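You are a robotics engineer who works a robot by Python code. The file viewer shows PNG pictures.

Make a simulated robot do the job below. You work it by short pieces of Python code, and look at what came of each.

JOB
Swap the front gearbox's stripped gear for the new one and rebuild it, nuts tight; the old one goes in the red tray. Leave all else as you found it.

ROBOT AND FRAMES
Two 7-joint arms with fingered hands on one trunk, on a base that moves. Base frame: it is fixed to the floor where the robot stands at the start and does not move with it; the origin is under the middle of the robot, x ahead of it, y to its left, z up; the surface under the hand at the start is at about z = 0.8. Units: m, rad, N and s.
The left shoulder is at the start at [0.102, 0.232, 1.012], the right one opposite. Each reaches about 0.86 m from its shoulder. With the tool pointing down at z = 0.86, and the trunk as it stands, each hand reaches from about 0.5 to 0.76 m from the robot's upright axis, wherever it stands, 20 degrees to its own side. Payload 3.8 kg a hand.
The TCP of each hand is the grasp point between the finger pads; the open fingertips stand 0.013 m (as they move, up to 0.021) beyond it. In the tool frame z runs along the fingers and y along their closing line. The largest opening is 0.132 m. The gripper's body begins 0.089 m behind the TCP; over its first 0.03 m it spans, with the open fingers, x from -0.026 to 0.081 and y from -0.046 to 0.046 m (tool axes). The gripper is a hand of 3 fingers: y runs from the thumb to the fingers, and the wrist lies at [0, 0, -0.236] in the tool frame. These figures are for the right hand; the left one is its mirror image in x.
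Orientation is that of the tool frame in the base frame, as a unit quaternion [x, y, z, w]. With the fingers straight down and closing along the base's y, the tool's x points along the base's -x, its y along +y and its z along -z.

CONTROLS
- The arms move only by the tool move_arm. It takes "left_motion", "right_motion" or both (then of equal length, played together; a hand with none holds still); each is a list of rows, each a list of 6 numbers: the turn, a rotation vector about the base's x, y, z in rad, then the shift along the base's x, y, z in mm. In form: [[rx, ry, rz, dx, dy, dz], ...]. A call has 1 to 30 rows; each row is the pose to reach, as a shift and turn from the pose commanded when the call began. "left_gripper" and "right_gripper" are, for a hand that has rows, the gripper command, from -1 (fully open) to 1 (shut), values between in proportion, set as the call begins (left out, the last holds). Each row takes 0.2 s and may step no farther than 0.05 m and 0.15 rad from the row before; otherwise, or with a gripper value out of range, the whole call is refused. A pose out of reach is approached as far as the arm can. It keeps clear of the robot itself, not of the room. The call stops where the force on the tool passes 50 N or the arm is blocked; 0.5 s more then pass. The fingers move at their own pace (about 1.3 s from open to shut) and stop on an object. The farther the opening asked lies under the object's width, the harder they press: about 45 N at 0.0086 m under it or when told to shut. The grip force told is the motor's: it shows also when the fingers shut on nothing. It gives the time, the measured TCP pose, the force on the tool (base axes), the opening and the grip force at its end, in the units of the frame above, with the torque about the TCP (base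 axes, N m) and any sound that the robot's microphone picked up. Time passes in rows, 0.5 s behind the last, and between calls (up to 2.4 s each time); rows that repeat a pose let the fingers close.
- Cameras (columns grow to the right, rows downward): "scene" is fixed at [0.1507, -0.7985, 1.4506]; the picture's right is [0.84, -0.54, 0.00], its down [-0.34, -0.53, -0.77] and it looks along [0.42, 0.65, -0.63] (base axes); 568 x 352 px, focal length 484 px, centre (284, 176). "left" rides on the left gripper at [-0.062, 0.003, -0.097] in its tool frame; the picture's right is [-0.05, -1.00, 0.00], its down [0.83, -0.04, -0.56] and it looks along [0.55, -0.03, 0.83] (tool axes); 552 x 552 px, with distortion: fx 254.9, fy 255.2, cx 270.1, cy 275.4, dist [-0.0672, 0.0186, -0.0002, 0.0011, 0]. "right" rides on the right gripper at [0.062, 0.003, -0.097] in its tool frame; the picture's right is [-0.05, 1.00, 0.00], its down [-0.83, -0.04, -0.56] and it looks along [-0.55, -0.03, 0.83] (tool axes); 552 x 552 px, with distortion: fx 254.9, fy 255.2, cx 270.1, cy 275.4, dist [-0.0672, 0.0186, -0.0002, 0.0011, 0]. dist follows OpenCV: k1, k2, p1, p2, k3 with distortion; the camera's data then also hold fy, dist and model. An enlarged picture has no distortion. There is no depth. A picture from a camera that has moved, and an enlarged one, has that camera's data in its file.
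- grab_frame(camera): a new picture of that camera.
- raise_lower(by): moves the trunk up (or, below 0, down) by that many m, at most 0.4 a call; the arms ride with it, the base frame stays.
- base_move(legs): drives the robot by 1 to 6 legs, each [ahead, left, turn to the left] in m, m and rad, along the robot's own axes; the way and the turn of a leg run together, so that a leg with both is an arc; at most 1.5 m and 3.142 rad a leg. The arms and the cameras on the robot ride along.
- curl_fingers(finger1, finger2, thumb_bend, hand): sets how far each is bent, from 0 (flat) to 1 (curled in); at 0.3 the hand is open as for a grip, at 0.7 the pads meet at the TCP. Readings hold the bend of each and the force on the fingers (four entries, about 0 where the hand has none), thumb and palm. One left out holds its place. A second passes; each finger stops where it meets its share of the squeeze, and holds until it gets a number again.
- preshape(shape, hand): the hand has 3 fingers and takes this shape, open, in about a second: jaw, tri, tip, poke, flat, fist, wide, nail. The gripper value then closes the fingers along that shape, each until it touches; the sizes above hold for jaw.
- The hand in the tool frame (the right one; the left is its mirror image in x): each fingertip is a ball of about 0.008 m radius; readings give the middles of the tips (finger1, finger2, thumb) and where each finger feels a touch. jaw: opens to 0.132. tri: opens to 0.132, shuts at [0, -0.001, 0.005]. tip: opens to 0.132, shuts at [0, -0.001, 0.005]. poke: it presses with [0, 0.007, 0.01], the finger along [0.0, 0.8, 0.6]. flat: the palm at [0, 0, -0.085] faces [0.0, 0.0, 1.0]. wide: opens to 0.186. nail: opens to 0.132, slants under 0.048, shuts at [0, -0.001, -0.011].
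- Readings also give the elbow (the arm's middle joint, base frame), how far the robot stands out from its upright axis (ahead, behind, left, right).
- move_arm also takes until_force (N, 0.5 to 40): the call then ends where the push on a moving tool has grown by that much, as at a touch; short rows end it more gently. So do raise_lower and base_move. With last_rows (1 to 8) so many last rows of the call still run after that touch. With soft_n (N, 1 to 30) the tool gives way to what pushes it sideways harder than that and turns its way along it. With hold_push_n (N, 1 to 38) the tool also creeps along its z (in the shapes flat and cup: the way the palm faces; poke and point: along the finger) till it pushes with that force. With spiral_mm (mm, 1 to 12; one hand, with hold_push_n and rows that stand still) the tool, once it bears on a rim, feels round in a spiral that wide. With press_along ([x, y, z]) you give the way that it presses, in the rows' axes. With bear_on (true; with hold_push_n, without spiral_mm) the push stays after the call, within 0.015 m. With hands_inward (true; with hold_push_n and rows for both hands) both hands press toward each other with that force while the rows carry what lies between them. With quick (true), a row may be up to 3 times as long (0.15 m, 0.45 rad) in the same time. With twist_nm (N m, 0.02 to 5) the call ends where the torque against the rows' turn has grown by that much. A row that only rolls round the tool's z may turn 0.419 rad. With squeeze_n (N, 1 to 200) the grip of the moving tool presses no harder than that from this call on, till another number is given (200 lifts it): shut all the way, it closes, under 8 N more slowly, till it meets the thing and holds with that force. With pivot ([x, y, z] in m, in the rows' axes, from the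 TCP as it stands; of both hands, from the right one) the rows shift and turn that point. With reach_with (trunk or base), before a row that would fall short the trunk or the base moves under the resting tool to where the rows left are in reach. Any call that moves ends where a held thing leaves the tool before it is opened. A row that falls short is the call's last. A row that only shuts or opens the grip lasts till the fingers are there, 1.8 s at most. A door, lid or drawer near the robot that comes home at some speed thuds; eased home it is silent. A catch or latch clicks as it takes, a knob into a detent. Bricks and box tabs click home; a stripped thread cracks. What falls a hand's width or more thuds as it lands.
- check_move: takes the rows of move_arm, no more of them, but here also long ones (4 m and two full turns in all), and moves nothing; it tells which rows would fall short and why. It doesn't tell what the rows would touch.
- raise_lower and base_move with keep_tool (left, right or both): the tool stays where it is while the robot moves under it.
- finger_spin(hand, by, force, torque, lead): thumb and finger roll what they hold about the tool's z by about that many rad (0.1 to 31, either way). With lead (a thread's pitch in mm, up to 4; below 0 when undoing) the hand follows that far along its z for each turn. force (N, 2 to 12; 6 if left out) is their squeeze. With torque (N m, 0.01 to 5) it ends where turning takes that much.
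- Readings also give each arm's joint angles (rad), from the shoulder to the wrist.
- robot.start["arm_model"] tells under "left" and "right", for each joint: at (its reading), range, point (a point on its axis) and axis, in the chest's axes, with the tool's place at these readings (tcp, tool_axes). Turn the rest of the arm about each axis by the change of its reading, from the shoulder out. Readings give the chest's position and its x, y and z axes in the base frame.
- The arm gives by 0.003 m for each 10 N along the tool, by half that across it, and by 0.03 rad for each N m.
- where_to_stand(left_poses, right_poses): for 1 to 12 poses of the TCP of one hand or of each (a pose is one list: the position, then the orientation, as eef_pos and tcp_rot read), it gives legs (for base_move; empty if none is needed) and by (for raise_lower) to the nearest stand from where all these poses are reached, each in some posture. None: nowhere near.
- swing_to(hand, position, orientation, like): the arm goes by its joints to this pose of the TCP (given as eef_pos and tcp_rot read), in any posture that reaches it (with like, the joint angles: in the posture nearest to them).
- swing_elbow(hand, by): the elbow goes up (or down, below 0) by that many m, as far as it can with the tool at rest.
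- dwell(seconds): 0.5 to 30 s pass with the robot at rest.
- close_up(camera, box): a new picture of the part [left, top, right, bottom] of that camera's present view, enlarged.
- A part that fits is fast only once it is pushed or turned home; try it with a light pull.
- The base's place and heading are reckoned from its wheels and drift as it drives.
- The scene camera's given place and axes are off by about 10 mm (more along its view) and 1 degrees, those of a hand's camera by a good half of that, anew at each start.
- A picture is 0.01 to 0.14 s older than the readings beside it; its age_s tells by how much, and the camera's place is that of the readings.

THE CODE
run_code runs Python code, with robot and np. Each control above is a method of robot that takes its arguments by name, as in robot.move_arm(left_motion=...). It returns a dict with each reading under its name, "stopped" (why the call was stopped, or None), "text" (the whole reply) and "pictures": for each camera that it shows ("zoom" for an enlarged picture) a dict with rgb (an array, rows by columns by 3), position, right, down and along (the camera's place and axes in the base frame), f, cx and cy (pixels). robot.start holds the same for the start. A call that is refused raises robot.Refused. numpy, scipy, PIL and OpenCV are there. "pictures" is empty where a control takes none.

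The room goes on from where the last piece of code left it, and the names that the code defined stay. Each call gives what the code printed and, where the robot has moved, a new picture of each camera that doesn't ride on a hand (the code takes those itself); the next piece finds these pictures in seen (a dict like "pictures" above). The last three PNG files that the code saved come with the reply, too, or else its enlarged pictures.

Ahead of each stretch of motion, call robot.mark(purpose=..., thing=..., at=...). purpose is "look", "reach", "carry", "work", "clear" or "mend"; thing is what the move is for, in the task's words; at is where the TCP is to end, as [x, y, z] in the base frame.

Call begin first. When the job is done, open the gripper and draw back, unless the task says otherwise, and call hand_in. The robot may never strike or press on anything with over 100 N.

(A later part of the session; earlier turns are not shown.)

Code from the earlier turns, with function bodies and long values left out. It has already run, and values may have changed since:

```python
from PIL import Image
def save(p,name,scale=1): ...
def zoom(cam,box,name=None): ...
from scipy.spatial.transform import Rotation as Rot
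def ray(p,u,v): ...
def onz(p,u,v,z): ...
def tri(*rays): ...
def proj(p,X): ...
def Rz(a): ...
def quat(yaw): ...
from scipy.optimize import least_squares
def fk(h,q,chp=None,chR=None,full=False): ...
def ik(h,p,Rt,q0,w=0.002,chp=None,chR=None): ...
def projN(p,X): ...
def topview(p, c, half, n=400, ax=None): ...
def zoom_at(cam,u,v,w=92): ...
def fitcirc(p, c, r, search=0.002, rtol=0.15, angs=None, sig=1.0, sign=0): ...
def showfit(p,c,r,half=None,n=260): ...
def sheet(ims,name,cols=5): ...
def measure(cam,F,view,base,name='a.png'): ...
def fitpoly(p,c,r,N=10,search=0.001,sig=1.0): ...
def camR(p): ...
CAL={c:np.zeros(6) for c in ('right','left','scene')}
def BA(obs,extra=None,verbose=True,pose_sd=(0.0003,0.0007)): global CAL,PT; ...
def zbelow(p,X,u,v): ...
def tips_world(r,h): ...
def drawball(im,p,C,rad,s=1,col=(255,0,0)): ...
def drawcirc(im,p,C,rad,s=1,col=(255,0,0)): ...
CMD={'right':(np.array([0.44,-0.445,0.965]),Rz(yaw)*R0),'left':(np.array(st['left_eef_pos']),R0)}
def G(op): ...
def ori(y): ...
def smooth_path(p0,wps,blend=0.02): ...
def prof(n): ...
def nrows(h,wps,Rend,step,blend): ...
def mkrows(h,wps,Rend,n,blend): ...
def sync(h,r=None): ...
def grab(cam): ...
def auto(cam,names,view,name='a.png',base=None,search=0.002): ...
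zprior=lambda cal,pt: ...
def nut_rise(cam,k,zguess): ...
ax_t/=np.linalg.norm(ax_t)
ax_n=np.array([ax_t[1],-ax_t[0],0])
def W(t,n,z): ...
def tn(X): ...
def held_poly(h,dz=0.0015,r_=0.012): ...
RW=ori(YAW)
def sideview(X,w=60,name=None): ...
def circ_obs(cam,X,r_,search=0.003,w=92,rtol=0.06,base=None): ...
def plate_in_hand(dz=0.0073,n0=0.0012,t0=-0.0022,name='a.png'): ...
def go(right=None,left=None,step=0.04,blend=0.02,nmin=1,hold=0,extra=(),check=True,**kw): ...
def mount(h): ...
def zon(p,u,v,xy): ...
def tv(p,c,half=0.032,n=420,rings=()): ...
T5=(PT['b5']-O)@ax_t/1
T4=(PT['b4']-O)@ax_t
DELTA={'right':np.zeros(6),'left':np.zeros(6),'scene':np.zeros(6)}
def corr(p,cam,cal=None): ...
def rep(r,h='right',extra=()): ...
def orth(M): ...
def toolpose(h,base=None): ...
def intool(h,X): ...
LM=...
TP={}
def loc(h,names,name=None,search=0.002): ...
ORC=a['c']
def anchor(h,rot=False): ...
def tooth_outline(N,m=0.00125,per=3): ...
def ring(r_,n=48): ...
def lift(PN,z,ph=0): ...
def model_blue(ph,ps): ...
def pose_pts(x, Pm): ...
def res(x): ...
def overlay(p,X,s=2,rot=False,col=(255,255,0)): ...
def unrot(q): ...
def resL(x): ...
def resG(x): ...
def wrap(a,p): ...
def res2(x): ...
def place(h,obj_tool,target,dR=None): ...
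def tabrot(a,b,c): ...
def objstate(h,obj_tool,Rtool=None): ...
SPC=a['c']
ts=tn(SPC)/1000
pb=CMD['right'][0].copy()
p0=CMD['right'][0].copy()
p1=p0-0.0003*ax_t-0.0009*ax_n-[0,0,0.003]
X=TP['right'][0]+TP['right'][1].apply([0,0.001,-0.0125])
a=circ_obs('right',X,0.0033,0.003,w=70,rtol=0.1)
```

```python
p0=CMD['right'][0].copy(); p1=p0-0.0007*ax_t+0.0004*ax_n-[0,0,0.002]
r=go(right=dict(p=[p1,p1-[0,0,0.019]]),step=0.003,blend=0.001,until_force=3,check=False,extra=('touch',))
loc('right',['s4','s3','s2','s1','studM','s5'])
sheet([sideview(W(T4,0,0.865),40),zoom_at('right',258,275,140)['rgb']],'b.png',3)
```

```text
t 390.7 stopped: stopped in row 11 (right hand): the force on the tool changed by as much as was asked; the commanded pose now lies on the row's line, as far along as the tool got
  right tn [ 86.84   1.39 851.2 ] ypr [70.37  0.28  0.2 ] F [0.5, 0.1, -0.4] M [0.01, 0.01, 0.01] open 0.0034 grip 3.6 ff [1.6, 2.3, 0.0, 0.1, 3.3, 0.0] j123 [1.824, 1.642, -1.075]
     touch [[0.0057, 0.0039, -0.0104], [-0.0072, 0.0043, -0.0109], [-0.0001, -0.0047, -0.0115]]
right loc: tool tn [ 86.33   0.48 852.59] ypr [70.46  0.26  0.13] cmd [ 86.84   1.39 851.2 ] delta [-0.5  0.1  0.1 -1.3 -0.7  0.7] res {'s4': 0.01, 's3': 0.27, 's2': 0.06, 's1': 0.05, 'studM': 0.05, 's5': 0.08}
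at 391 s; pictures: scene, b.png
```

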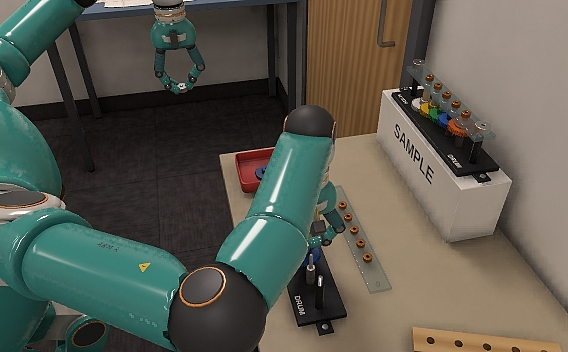

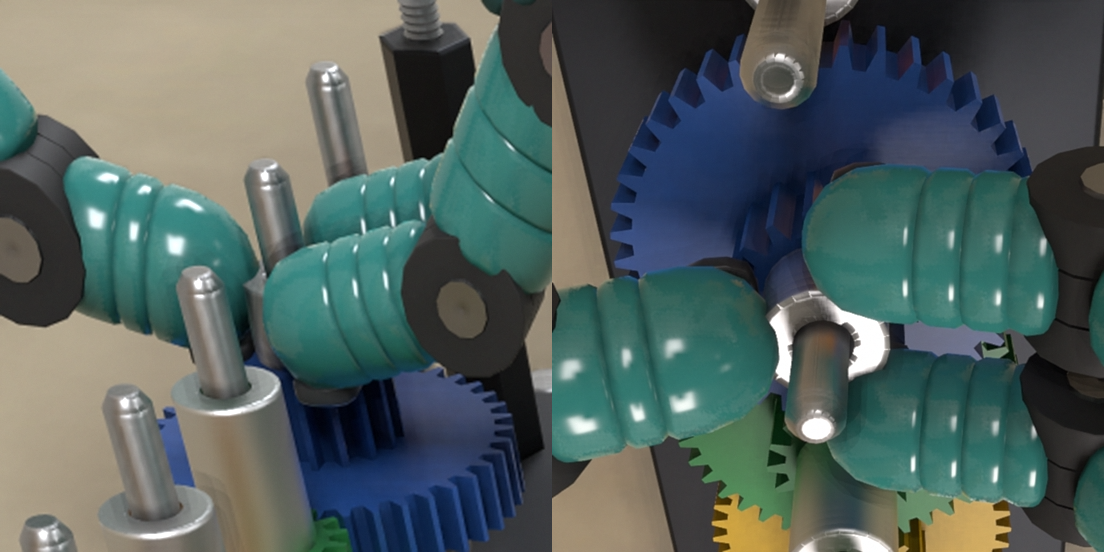

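```python
anchor('right'); p1=CMD['right'][0].copy()
robot.mark(purpose='clear',thing='spacer of the blue gear',at=list(p1+[0,0,0.05]))
r=go(right=dict(p=[p1+[0,0,0.0015]],op=0.022),check=False,hold=1)
to=tn(ORC)/1000
robot.mark(purpose='reach',thing='orange drum gear',at=list(W(to[0],to[1]+0.001,0.805)))
r=go(right=dict(p=[p1+[0,0,0.053],W(to[0],to[1]+0.001,0.905),W(to[0],to[1]+0.001,0.826)],op=0.036),blend=0.022,step=0.04,extra=('fingertips',))
loc('right',['scrD','h1'])
a=circ_obs('right',W(to[0],to[1],0.819),0.015,0.003,w=110,rtol=0.03); print('drum',tn(a['c']),a['r'],intool('right',a['c'])); ORC=a['c']
OR_TOP=corr(zoom_at('right',258,258,160),'right')
sideview(W(T4,0,0.855),36,'z1.png'); save(OR_TOP,'z2.png',2); zsc=zoom('scene',[285,222,335,278]); save(zsc,'z3.png',2)
```

```text
t 391.6 stopped: None
  right tn [ 85.27   2.06 853.1 ] ypr [70.37  0.28  0.2 ] F [0.1, -0.2, 0.3] M [0.0, -0.01, -0.03] open 0.0139 grip 0.1 ff [0.0, 0.0, 0.0, 0.0, 0.0, 0.0] j123 [1.824, 1.648, -1.073]
t 394.5 stopped: None
  right tn [-137.36    2.47  824.5 ] ypr [70.46  0.28  0.2 ] F [0.5, -0.3, 0.0] M [0.01, 0.0, -0.02] open 0.0338 grip 0.1 ff [0.0, 0.0, 0.0, 0.0, 0.1, 0.1] j123 [1.67, 2.103, -1.309]
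     fingertips [[0.0117, 0.026, -0.0113], [-0.0121, 0.0257, -0.0106], [-0.0003, -0.0275, -0.0125]]
right loc: tool tn [-138.55    1.34  824.92] ypr [70.51  0.35  0.12] cmd [-137.91    0.45  826.  ] delta [ 0.1  0.1  0.3  0.3  0.1 -1.2] res {'scrD': 0.02, 'h1': 0.02}
drum [-137.34   -0.4   819.  ] 0.014950827234661143 [-1.24  1.73  5.91]
at 394 s; pictures: scene, z1.png, z2.png, z3.png
```

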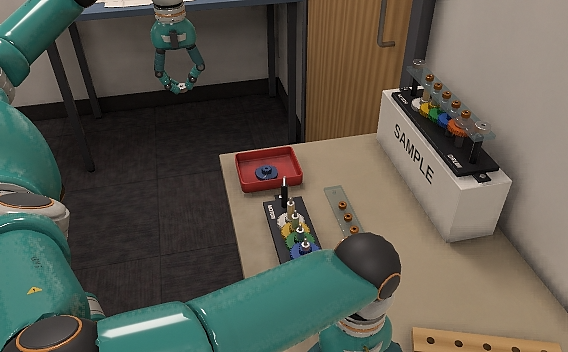

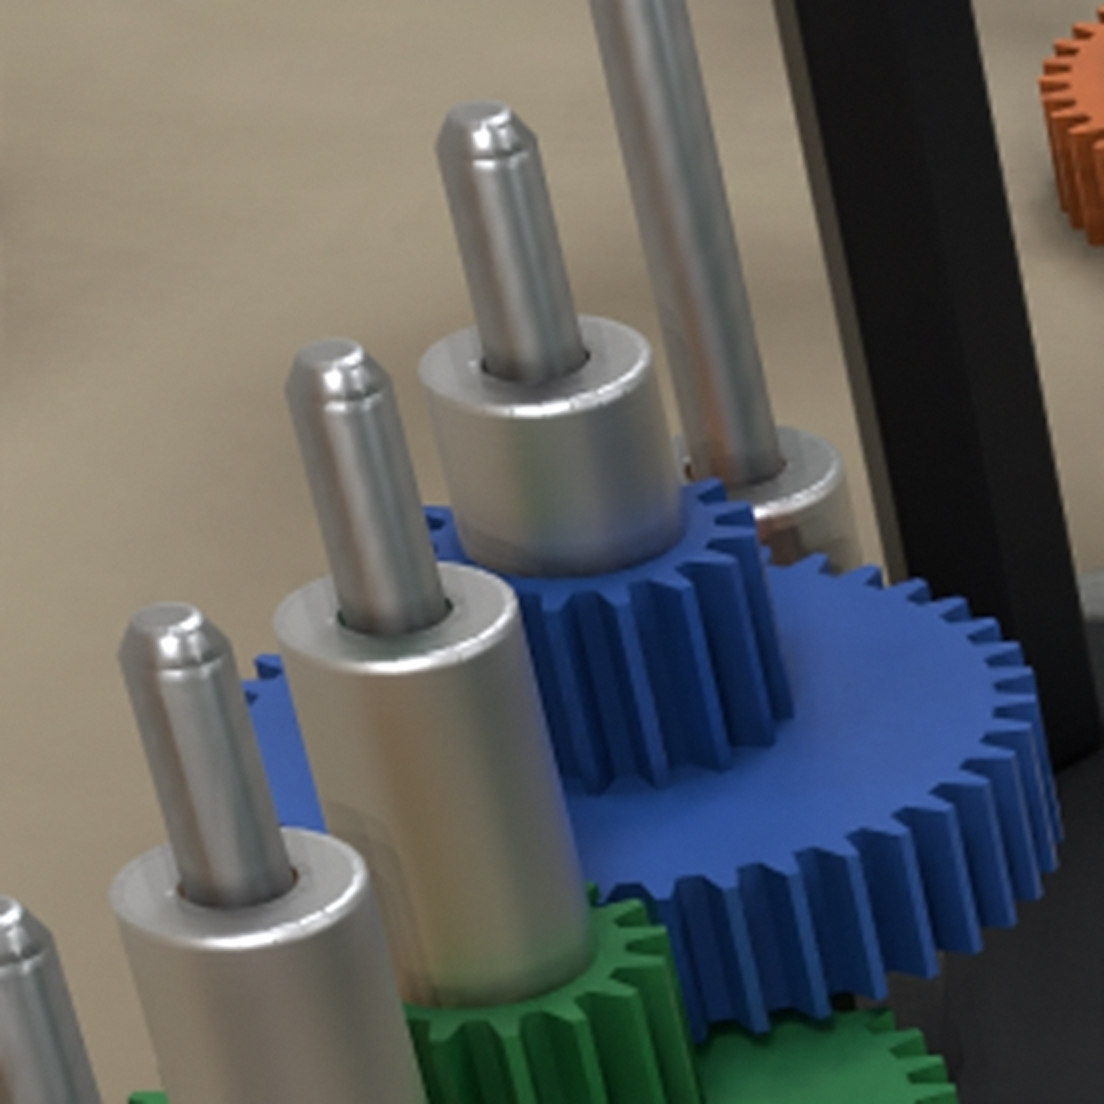

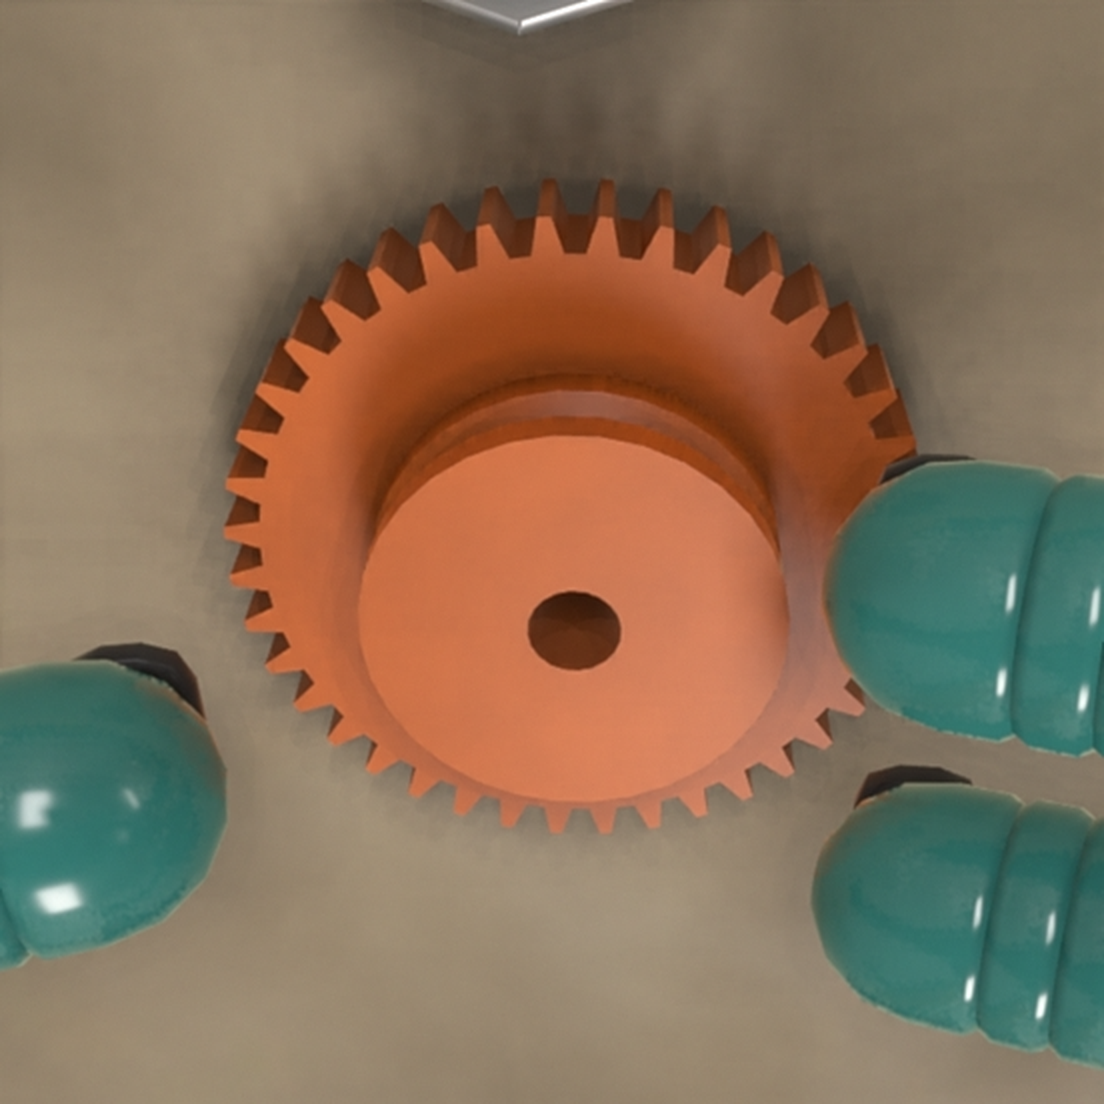

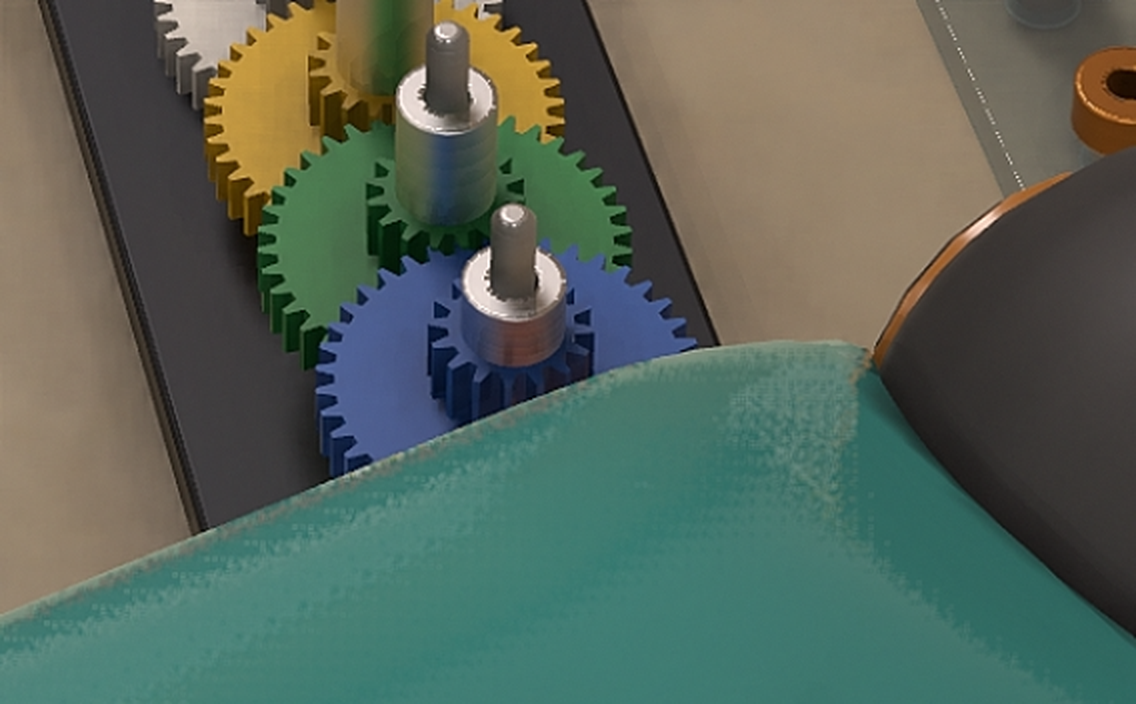

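```python
u,v=proj(corr(grab('left'),'left'),W(T4,0,0.855)); zg_raw=zoom_at('left',u,v,36)
def fixleft(zraw,picks):
    def resL(x):
        q=corr(zraw,'left',{'left':CAL['left']+x}); return np.r_[np.ravel([(projN(q,LM[k][0])[0]-unrot(uv))/q['f']*0.45/0.00015 for k,uv in picks.items()]),x[:3]/0.0007,x[3:]/0.002]
    s=least_squares(resL,np.zeros(6),x_scale=1e-3); DELTA['left']=s.x; print('left delta',s.x*1000,np.round(s.fun[:-6],1))
fixleft(zg_raw,{'s4':(478,112),'s3':(328,352),'s2':(165,616)}); zg=corr(zg_raw,'left')
gp=[(551,609),(619,602),(683,585),(729,556),(751,532),(746,506),(717,481)]
def resG(x):
    a=np.radians(x[3])+np.arange(16)*2*np.pi/16; uv=projN(zg,pose_pts([x[0],x[1],x[2],0,0],np.c_[0.0109*np.cos(a),0.0109*np.sin(a),0*a])[0]); r=[]
    for q in gp: d=uv-unrot(q); r+=list(d[np.argmin((d**2).sum(1))])
    return np.r_[r,(x[0]-87)/0.3,x[1]/0.3]
sg=min((least_squares(resG,[87,0,856.5,ph]) for ph in np.arange(0,22.5,3)),key=lambda s:s.cost); print(sg.x,np.sqrt((sg.fun**2).mean()))
bph=sg.x[3]%22.5; ag=wrap(bph-180,22.5); ygt=-np.radians(ag)*10-sg.x[1]; ygap=wrap(ygt+3.927/2,3.927); wantO=np.degrees(ygap/25); print('wanted orange phase',wantO)
anchor('right'); to=tn(ORC)/1000
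r=go(right=dict(p=[W(to[0]-0.0003,to[1]+0.001,0.811)]),step=0.008,check=False)
r=go(right=dict(p=[W(to[0]-0.0003,to[1]+0.001,0.801)]),step=0.003,until_force=2,extra=('touch',),check=False)
pb=CMD['right'][0].copy()
r=go(right=dict(p=[pb],op=0.0),squeeze_n=7,hold_push_n=2,extra=('fingertips','touch'),check=False,hold=2)
sheet([sideview(W(-0.138,0,0.815),45),zoom_at('right',258,275,200)['rgb']],'b.png',3)
```

```text
left delta [ 0.4204  0.124  -0.2031 -0.6991  1.7443 -1.0649] [ 0.3 -0.1 -0.3  0.1  0.1  0.1]
[ 86.9783  -0.0067 856.7837   5.2323] 0.6812053300300673
wanted orange phase 2.4224301880479233
t 395.4 stopped: None
  right tn [-136.37    1.38  811.3 ] ypr [70.46  0.28  0.2 ] F [-0.1, 0.5, -0.4] M [0.01, -0.01, -0.04] open 0.0338 grip 0.1 ff [0.1, 0.0, 0.0, 0.0, 0.0, 0.1] j123 [1.651, 2.098, -1.328]
t 396.8 stopped: stopped in row 5 (right hand): the force on the tool changed by as much as was asked; the commanded pose now lies on the row's line, as far along as the tool got
  right tn [-136.85    0.91  805.3 ] ypr [70.37  0.28  0.2 ] F [0.2, 0.7, 0.8] M [0.01, 0.01, 0.0] open 0.0358 grip 0.0 ff [0.3, 0.1, 0.1, 0.0, 0.0, 0.0] j123 [1.641, 2.096, -1.335]
     touch [[0.0094, 0.0222, -0.003], None, None]
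t 399.0 stopped: None
  right tn [-138.05    0.81  803.9 ] ypr [70.37  0.22  0.29] F [-0.5, -0.3, 0.6] M [0.01, 0.02, 0.06] open 0.0212 grip 7.4 ff [3.8, 2.5, 0.0, 0.0, 5.8, 0.0] j123 [1.639, 2.094, -1.335]
     fingertips [[0.0122, 0.018, -0.0113], [-0.0111, 0.0184, -0.0111], [-0.0001, -0.0213, -0.0129]]
     touch [[0.0074, 0.0133, -0.0067], [-0.0076, 0.0122, -0.0066], [0.0002, -0.0144, -0.0125]]
at 399 s; pictures: scene, b.png
```

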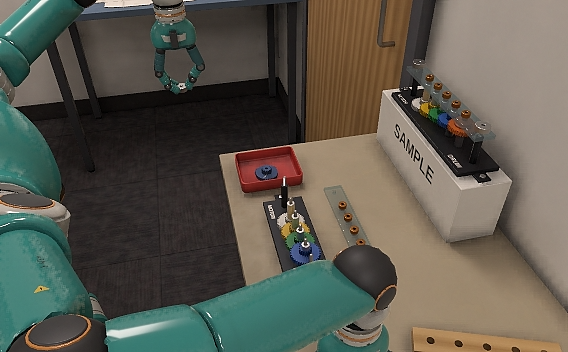

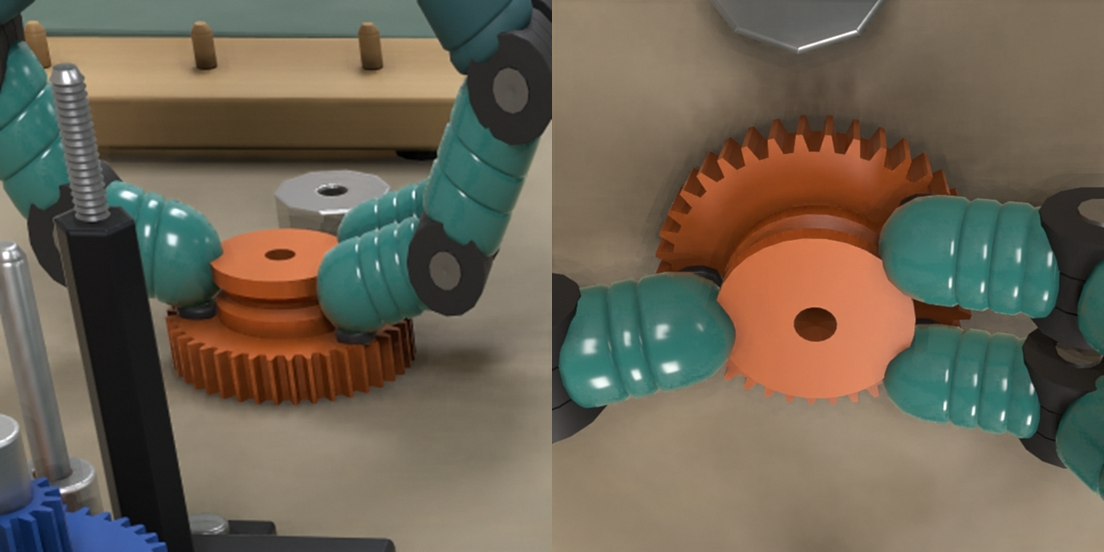

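```python
pb=CMD['right'][0].copy()
robot.mark(purpose='carry',thing='orange drum gear',at=list(W(T5,0,0.852)))
r=go(right=dict(p=[pb+[0,0,0.016]]),step=0.008,extra=('touch',))
r=go(right=dict(p=[pb+[0,0,0.103],W(T5-0.001,0.0,0.907),W(T5-0.001,0.0,0.890)]),blend=0.022,step=0.035,extra=('fingertips','touch'))
loc('right',['s3','s2','s1','studM','studD','scrD'],'a.png')
zr_=corr(zoom_at('right',258,270,220),'right'); save(zr_,'z2.png',2)
u,v=proj(corr(grab('left'),'left'),W(T5+0.01,0,0.885)); zl_raw=zoom_at('left',u,v,48); Image.fromarray(overlay(zl_raw,np.zeros((0,3)),rot=True)).save('z1.png')
```

```text
t 399.8 stopped: None
  right tn [-136.01    0.29  820.3 ] ypr [70.37  0.28  0.2 ] F [-0.2, 0.4, -0.7] M [0.01, 0.0, -0.02] open 0.0209 grip 7.3 ff [3.1, 2.5, 0.0, 0.0, 5.5, 0.0] j123 [1.649, 2.107, -1.304]
     touch [[0.0072, 0.0127, -0.0071], [-0.0076, 0.0116, -0.0074], [0.0003, -0.0151, -0.0114]]
t 402.3 stopped: None
  right tn [ 55.2    0.76 891.7 ] ypr [70.37  0.37  0.26] F [-0.5, -0.4, 0.3] M [0.02, -0.01, -0.03] open 0.0209 grip 6.8 ff [3.8, 2.8, 0.0, 0.1, 6.9, 0.1] j123 [1.866, 1.733, -1.038]
     fingertips [[0.012, 0.0177, -0.0111], [-0.0122, 0.0167, -0.0113], [-0.0001, -0.0213, -0.0129]]
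     touch [[0.0065, 0.0122, -0.0058], [-0.0072, 0.0119, -0.0069], [0.0003, -0.0153, -0.0114]]
right loc: tool tn [ 52.22  -0.12 892.22] ypr [70.37  0.33  0.28] cmd [ 50.99   0.   890.  ] delta [0.6 0.3 0.6 0.7 0.2 2.6] res {'s3': 0.27, 's2': 0.24, 's1': 0.08, 'studM': 0.12, 'studD': 0.1, 'scrD': 0.06}
at 402 s; pictures: scene, a.png, z2.png, z1.png
```

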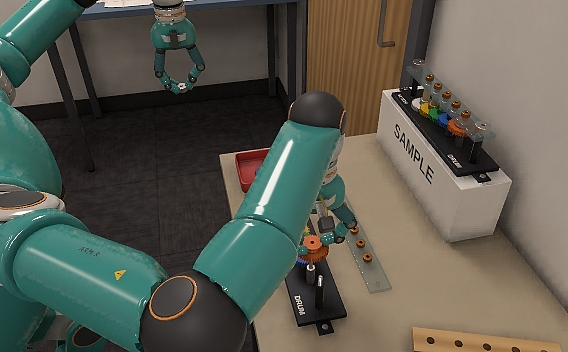

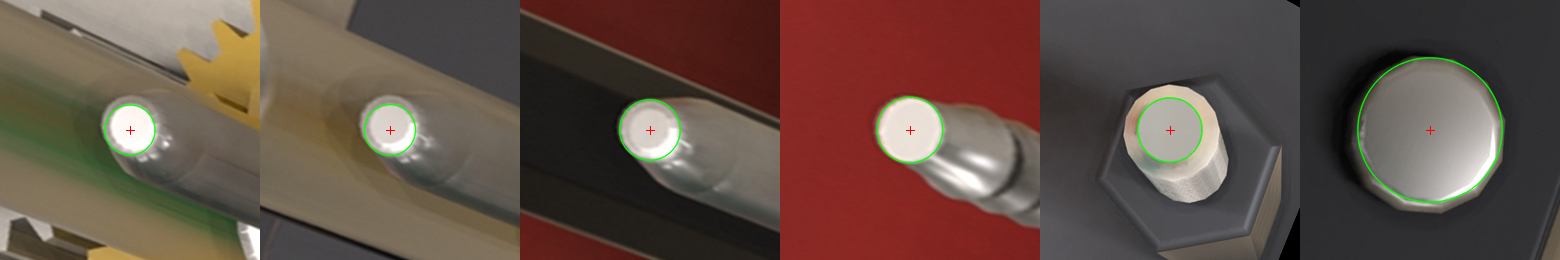

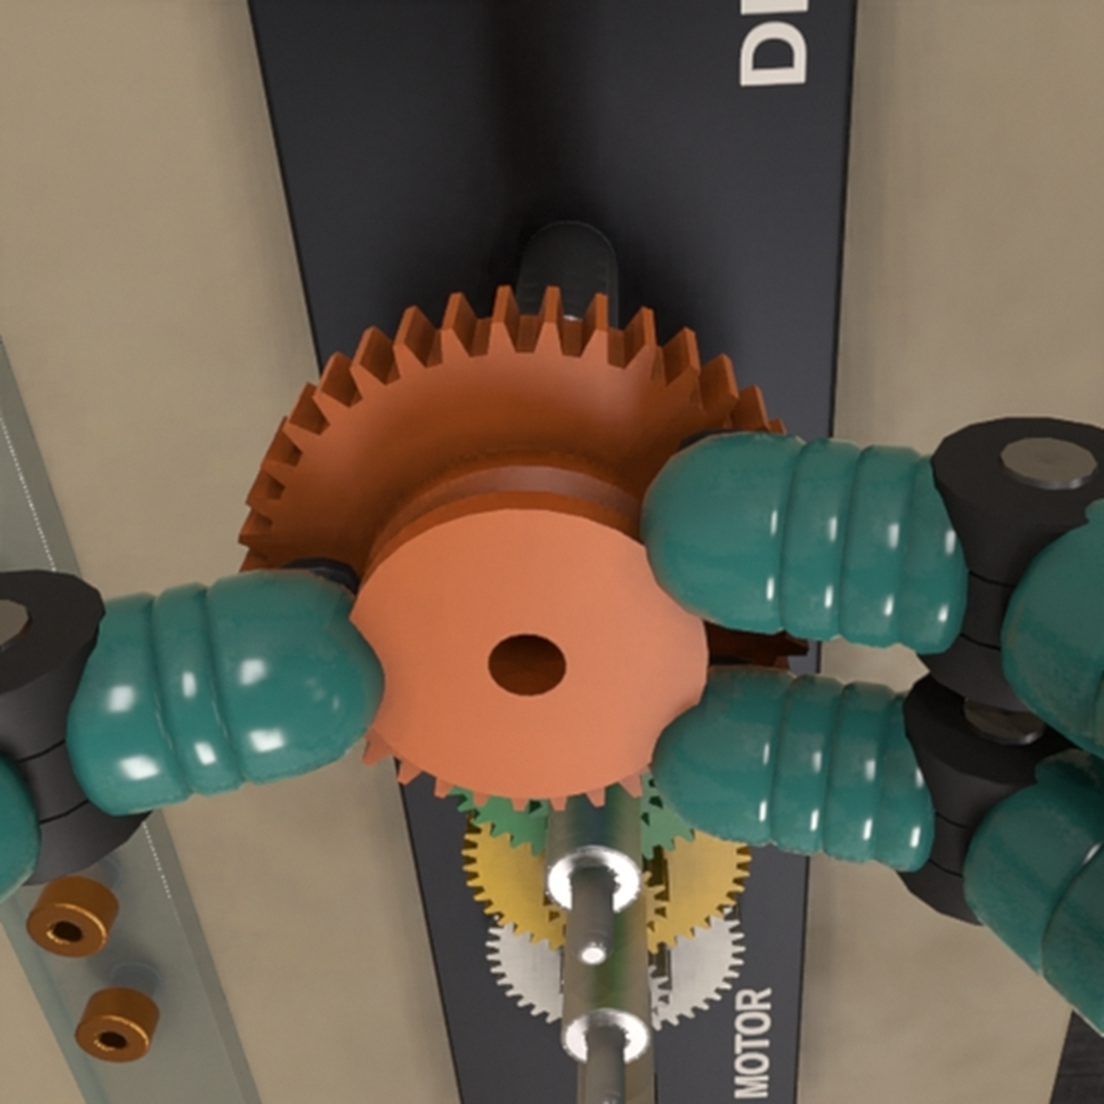

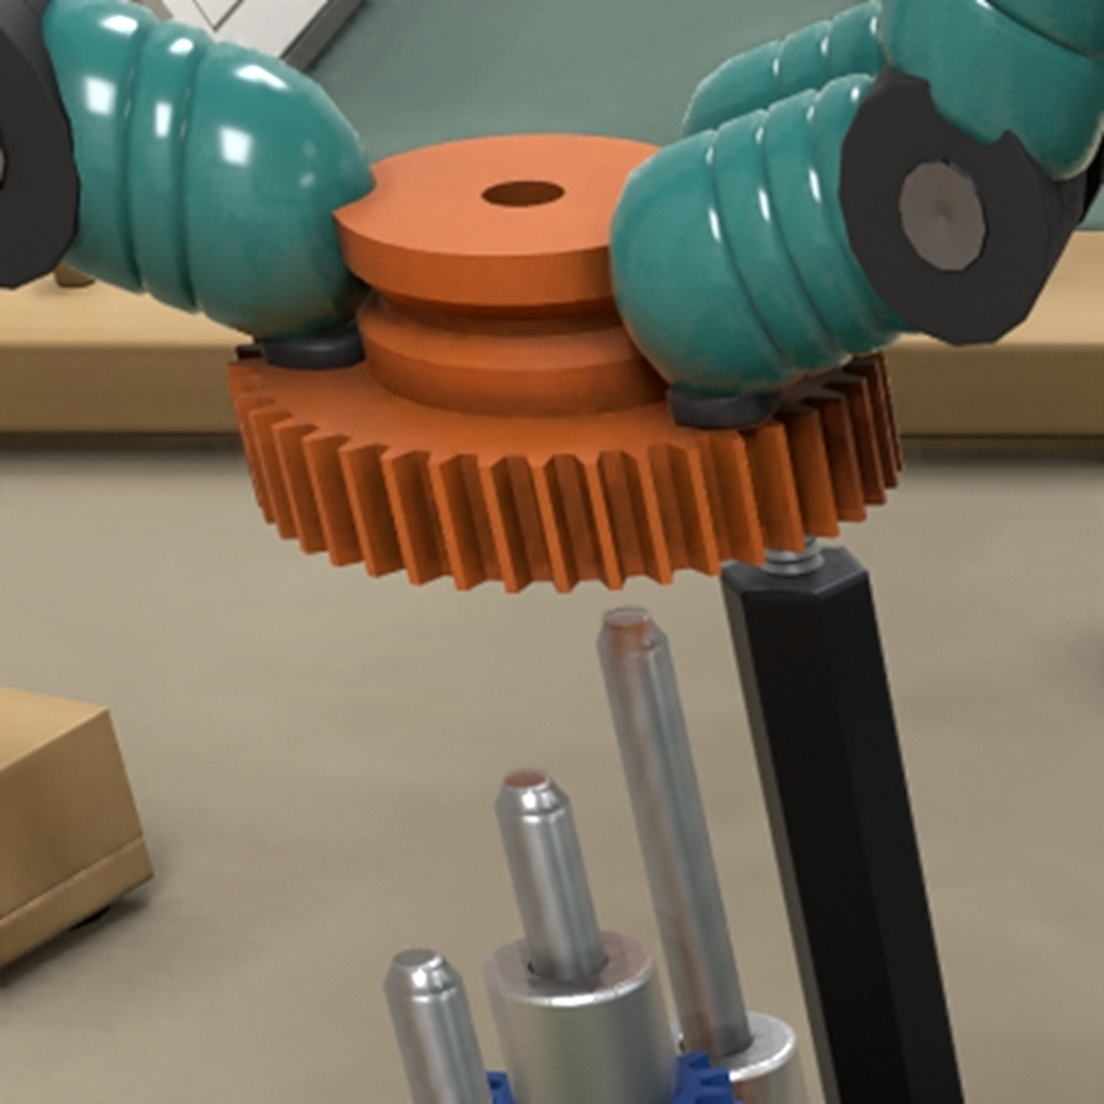

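```python
fixleft(zl_raw,{'s5':(627,617),'s4':(526,779),'s3':(415,959)}); zl_=corr(zl_raw,'left')
topw=[(647,344),(600,329),(551,321),(500,322),(450,331),(402,345),(358,366),(321,393),(289,426),(263,464),(247,506)]
botw=[(689,329),(646,308),(601,294),(553,287),(504,287),(457,294),(412,307),(370,328),(335,354),(308,386),(726,355),(757,388)]
far=[(367,762),(402,781),(439,795),(478,805),(518,809),(558,809),(598,805),(637,795)]
lb=[(513,590),(565,590),(616,587),(665,582),(463,587),(417,582),(375,574),(711,573)]
def res2(x):
    r=[]; Rw,hw,ht=x[6]/1000,x[7]/1000,x[8]/1000
    for cam,pts,z_ in ((zr_,topw+far,hw),(zr_,botw,0),(zl_,lb,0)):
        a=np.radians(x[5])+np.arange(40)*2*np.pi/40; uv=projN(cam,pose_pts(x,np.c_[Rw*np.cos(a),Rw*np.sin(a),np.full(40,z_)])[0])
        for q in pts:
            d=uv-((np.array(q)/2-0.25) if cam is zr_ else unrot(q)); r+=list(d[np.argmin((d**2).sum(1))])
    C=pose_pts(x,np.array([[0,0,ht]]))[0]
    r+=list(3*(projN(zr_,C)[0]-(np.array([527,665])/2-0.25)))+list(2*(projN(zl_,C)[0]-unrot((523,193))))
    return np.array(r)
s=min((least_squares(res2,[52.3,1,887.7,-1,0,ph,25.9,8,18.3],loss='soft_l1') for ph in (0,3,6)),key=lambda s:s.cost); xo=s.x; print(xo,np.sqrt((s.fun**2).mean()))
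Co=pose_pts(xo,np.zeros((1,3)))[0][0]; GO=intool('right',Co); GOR=TP['right'][1].inv()*Rot.from_matrix(pose_pts(xo,np.zeros((1,3)))[1])*Rz(np.radians(wrap(xo[5],9))); print(GO,'turn by',wrap(wantO-xo[5],9))
```

```text
left delta [ 0.3104  0.4361 -0.1623 -0.1621  1.9765 -1.244 ] [ 0.6 -0.6  0.1 -0.4 -0.6  1.1]
[ 52.307    1.1418 887.8158  -0.4434  -0.5758   1.2565  25.885    8.0864  18.1408] 0.7561457014908258
[-0.11 -1.28  4.4 ] turn by 1.1659304732648064
at 402 s; pictures: none, as the robot has not moved
```

```python
sp=place('right',GO,W(0.0523,0,0.8815),tabrot(0.44,0.58,1.17)); p1=sp['p'][0]
r=go(right=sp,nmin=2,check=False)
loc('right',['s3','s2','s1','studM','studD','scrD']); X=objstate('right',GO,GOR)
e=W(0.052,0,X[2])-X; print(e*1000)
p1=CMD['right'][0]+0.7*e-[0,0,0.001]
r=go(right=dict(p=[p1,p1-[0,0,0.019]]),step=0.003,blend=0.001,until_force=3,check=False,extra=('touch',))
loc('right',['s4','s3','s2','s1','studM','studD','scrD']); X=objstate('right',GO,GOR)
sheet([sideview(W(T5+0.015,0,0.865),45),zoom_at('right',258,270,220)['rgb']],'b.png',2)
```

```text
t 403.2 stopped: None
  right tn [ 52.48  -0.93 885.4 ] ypr [71.86  0.61  0.72] F [0.1, 0.1, -0.7] M [0.02, -0.01, -0.02] open 0.0209 grip 7.6 ff [4.0, 2.9, 0.0, 0.1, 6.9, 0.0] j123 [1.855, 1.73, -1.042]
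right loc: tool tn [ 52.34  -1.32 886.34] ypr [71.82  0.67  0.78] cmd [ 52.24  -1.22 885.92] delta [-0.   0.8  0.6 -0.8 -1.4  3.6] res {'s3': 0.28, 's2': 0.28, 's1': 0.06, 'studM': 0.12, 'studD': 0.14, 'scrD': 0.03}
obj [ 52.43  -0.1  881.92] tilt/phase [ 0.05 -0.23  2.7 ]
[-0.0471 -0.4403  0.    ]
t 405.5 stopped: None
  right tn [ 52.52  -0.52 865.4 ] ypr [71.86  0.61  0.72] F [-0.3, -0.5, -0.2] M [0.04, 0.0, -0.02] open 0.0212 grip 7.4 ff [4.2, 3.2, 0.1, 0.0, 7.6, 0.1] j123 [1.812, 1.735, -1.058]
     touch [[0.0067, 0.012, -0.0056], [-0.0069, 0.0116, -0.0071], [0.0005, -0.0149, -0.0111]]
right loc: tool tn [ 52.08  -1.61 865.45] ypr [71.88  0.69  0.65] cmd [ 51.93  -1.15 865.92] delta [-0.8  0.2  0.4 -0.3 -0.2  2. ] res {'s4': 0.11, 's3': 0.08, 's2': 0.32, 's1': 0.05, 'studM': 0.1, 'studD': 0.03, 'scrD': 0.06}
obj [ 52.17  -0.38 861.04] tilt/phase [-0.08 -0.21  2.76]
at 405 s; pictures: scene, b.png
```

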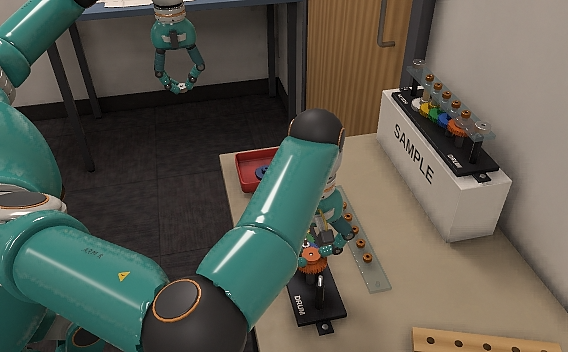

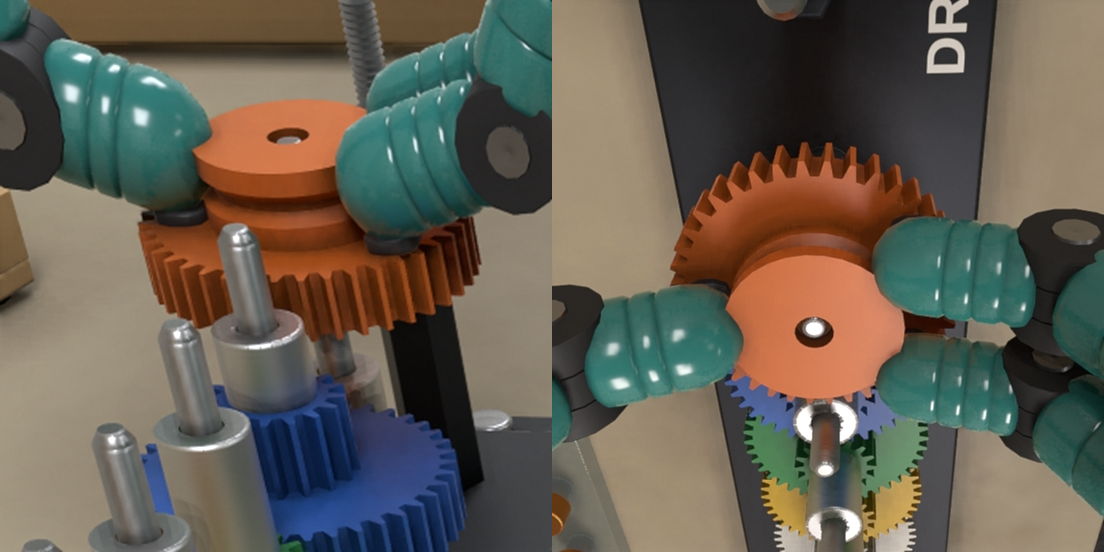

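```python
p1=CMD['right'][0].copy()
r=go(right=dict(p=[p1+0.0003*ax_n-[0,0,0.018]]),step=0.0025,until_force=3,check=False,extra=('touch',))
loc('right',['s5','s4','s3','s2','s1','studM','studD','scrD']); X=objstate('right',GO,GOR)
a=circ_obs('right',W(T5,0,0.8655),0.015,0.002,w=110,rtol=0.03); print('drum',tn(a['c']),a['r'])
sheet([sideview(W(T5+0.015,0,0.86),45),zoom_at('right',258,270,220)['rgb']],'b.png',2)
```

```text
t 407.9 stopped: stopped in row 10 (right hand): the force on the tool changed by as much as was asked; the commanded pose now lies on the row's line, as far along as the tool got
  right tn [ 53.09  -0.09 852.5 ] ypr [71.86  0.61  0.72] F [0.5, 0.1, 0.8] M [-0.02, 0.01, 0.0] open 0.0211 grip 7.0 ff [4.3, 3.8, 0.0, 0.1, 8.3, 0.1] j123 [1.784, 1.735, -1.066]
     touch [[0.0075, 0.0118, -0.0061], [-0.007, 0.012, -0.0061], [0.0003, -0.0161, -0.0104]]
right loc: tool tn [ 52.03  -1.67 852.11] ypr [71.88  0.68  0.65] cmd [ 53.09  -0.09 852.5 ] delta [ 0.  -0.1 -0.6  0.6  0.4  1.9] res {'s5': 0.1, 's4': 0.3, 's3': 0.04, 's2': 0.04, 's1': 0.04, 'studM': 0.05, 'studD': 0.09, 'scrD': 0.07}
obj [ 52.12  -0.44 847.7 ] tilt/phase [-0.08 -0.22  2.76]
drum [ 52.49  -0.12 865.5 ] 0.014989833698413165
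at 408 s; pictures: scene, b.png
```

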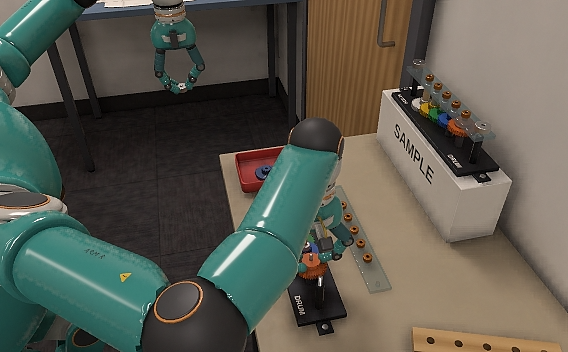

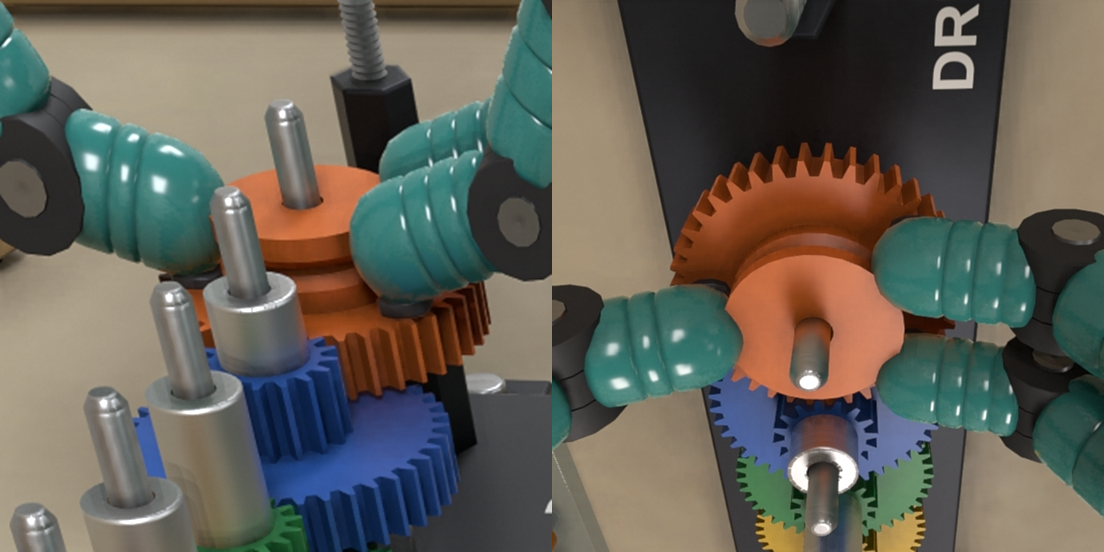

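```python
anchor('right',rot=True); p1=CMD['right'][0].copy()
robot.mark(purpose='clear',thing='orange drum gear',at=list(p1+[0,0,0.05]))
r=go(right=dict(p=[p1+[0,0,0.0015]],op=0.038),check=False,hold=1)
TPL,NPL=0.1487,0.1112
robot.mark(purpose='reach',thing='top plate',at=list(W(TPL,NPL,0.797)))
r=go(right=dict(p=[p1+[0,0,0.05],W(TPL,NPL,0.90),W(TPL,NPL,0.825)],R=RW,op=0.047),blend=0.025,step=0.035,extra=('fingertips',))
TP['right']=toolpose('right'); print(tn(TP['right'][0]))
ims=[];PP={}
for i,k in enumerate(('b5','b4','b3','b2','b1')):
    X=W(TPL+(i-2)*0.035,NPL,0.8165); a=circ_obs('right',X,0.0076,0.003); ims.append(a['im']); print(k,tn(a['c']),round(a['r']*1000,2),intool('right',a['c'])); PP[k]=a['c']
sheet(ims,'a.png')
save(grab('right'),'r.png',2); z2=zoom('scene',[295,180,405,300]); save(z2,'z2.png',2)
```

```text
t 408.7 stopped: None
  right tn [ 51.    -1.78 852.5 ] ypr [71.86  0.61  0.72] F [-0.1, 0.1, 0.5] M [0.0, -0.01, -0.03] open 0.0267 grip 0.1 ff [0.0, 0.1, 0.0, 0.1, 0.1, 0.0] j123 [1.784, 1.738, -1.065]
t 411.4 stopped: None
  right tn [147.41 114.12 822.7 ] ypr [70.37  0.16 -0.03] F [-0.3, 0.4, -1.0] M [-0.03, -0.01, -0.02] open 0.0478 grip 0.1 ff [0.0, 0.0, 0.1, 0.0, 0.0, 0.0] j123 [1.857, 1.255, -1.087]
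     fingertips [[0.0119, 0.0312, -0.0095], [-0.0122, 0.0312, -0.0104], [-0.0003, -0.032, -0.0119]]
[147.62 111.5  825.08]
b5 [ 77.49 110.29 816.5 ] 8.11 [70.08  1.19  8.94]
b4 [113.17 110.36 816.5 ] 8.1 [34.41  1.13  8.76]
b3 [148.92 110.23 816.5 ] 7.45 [-1.34  1.26  8.57]
b2 [184.66 109.98 816.5 ] 7.46 [-37.08   1.51   8.39]
b1 [220.06 110.23 816.5 ] 7.47 [-72.48   1.26   8.2 ]
at 411 s; pictures: scene, a.png, r.png, z2.png
```

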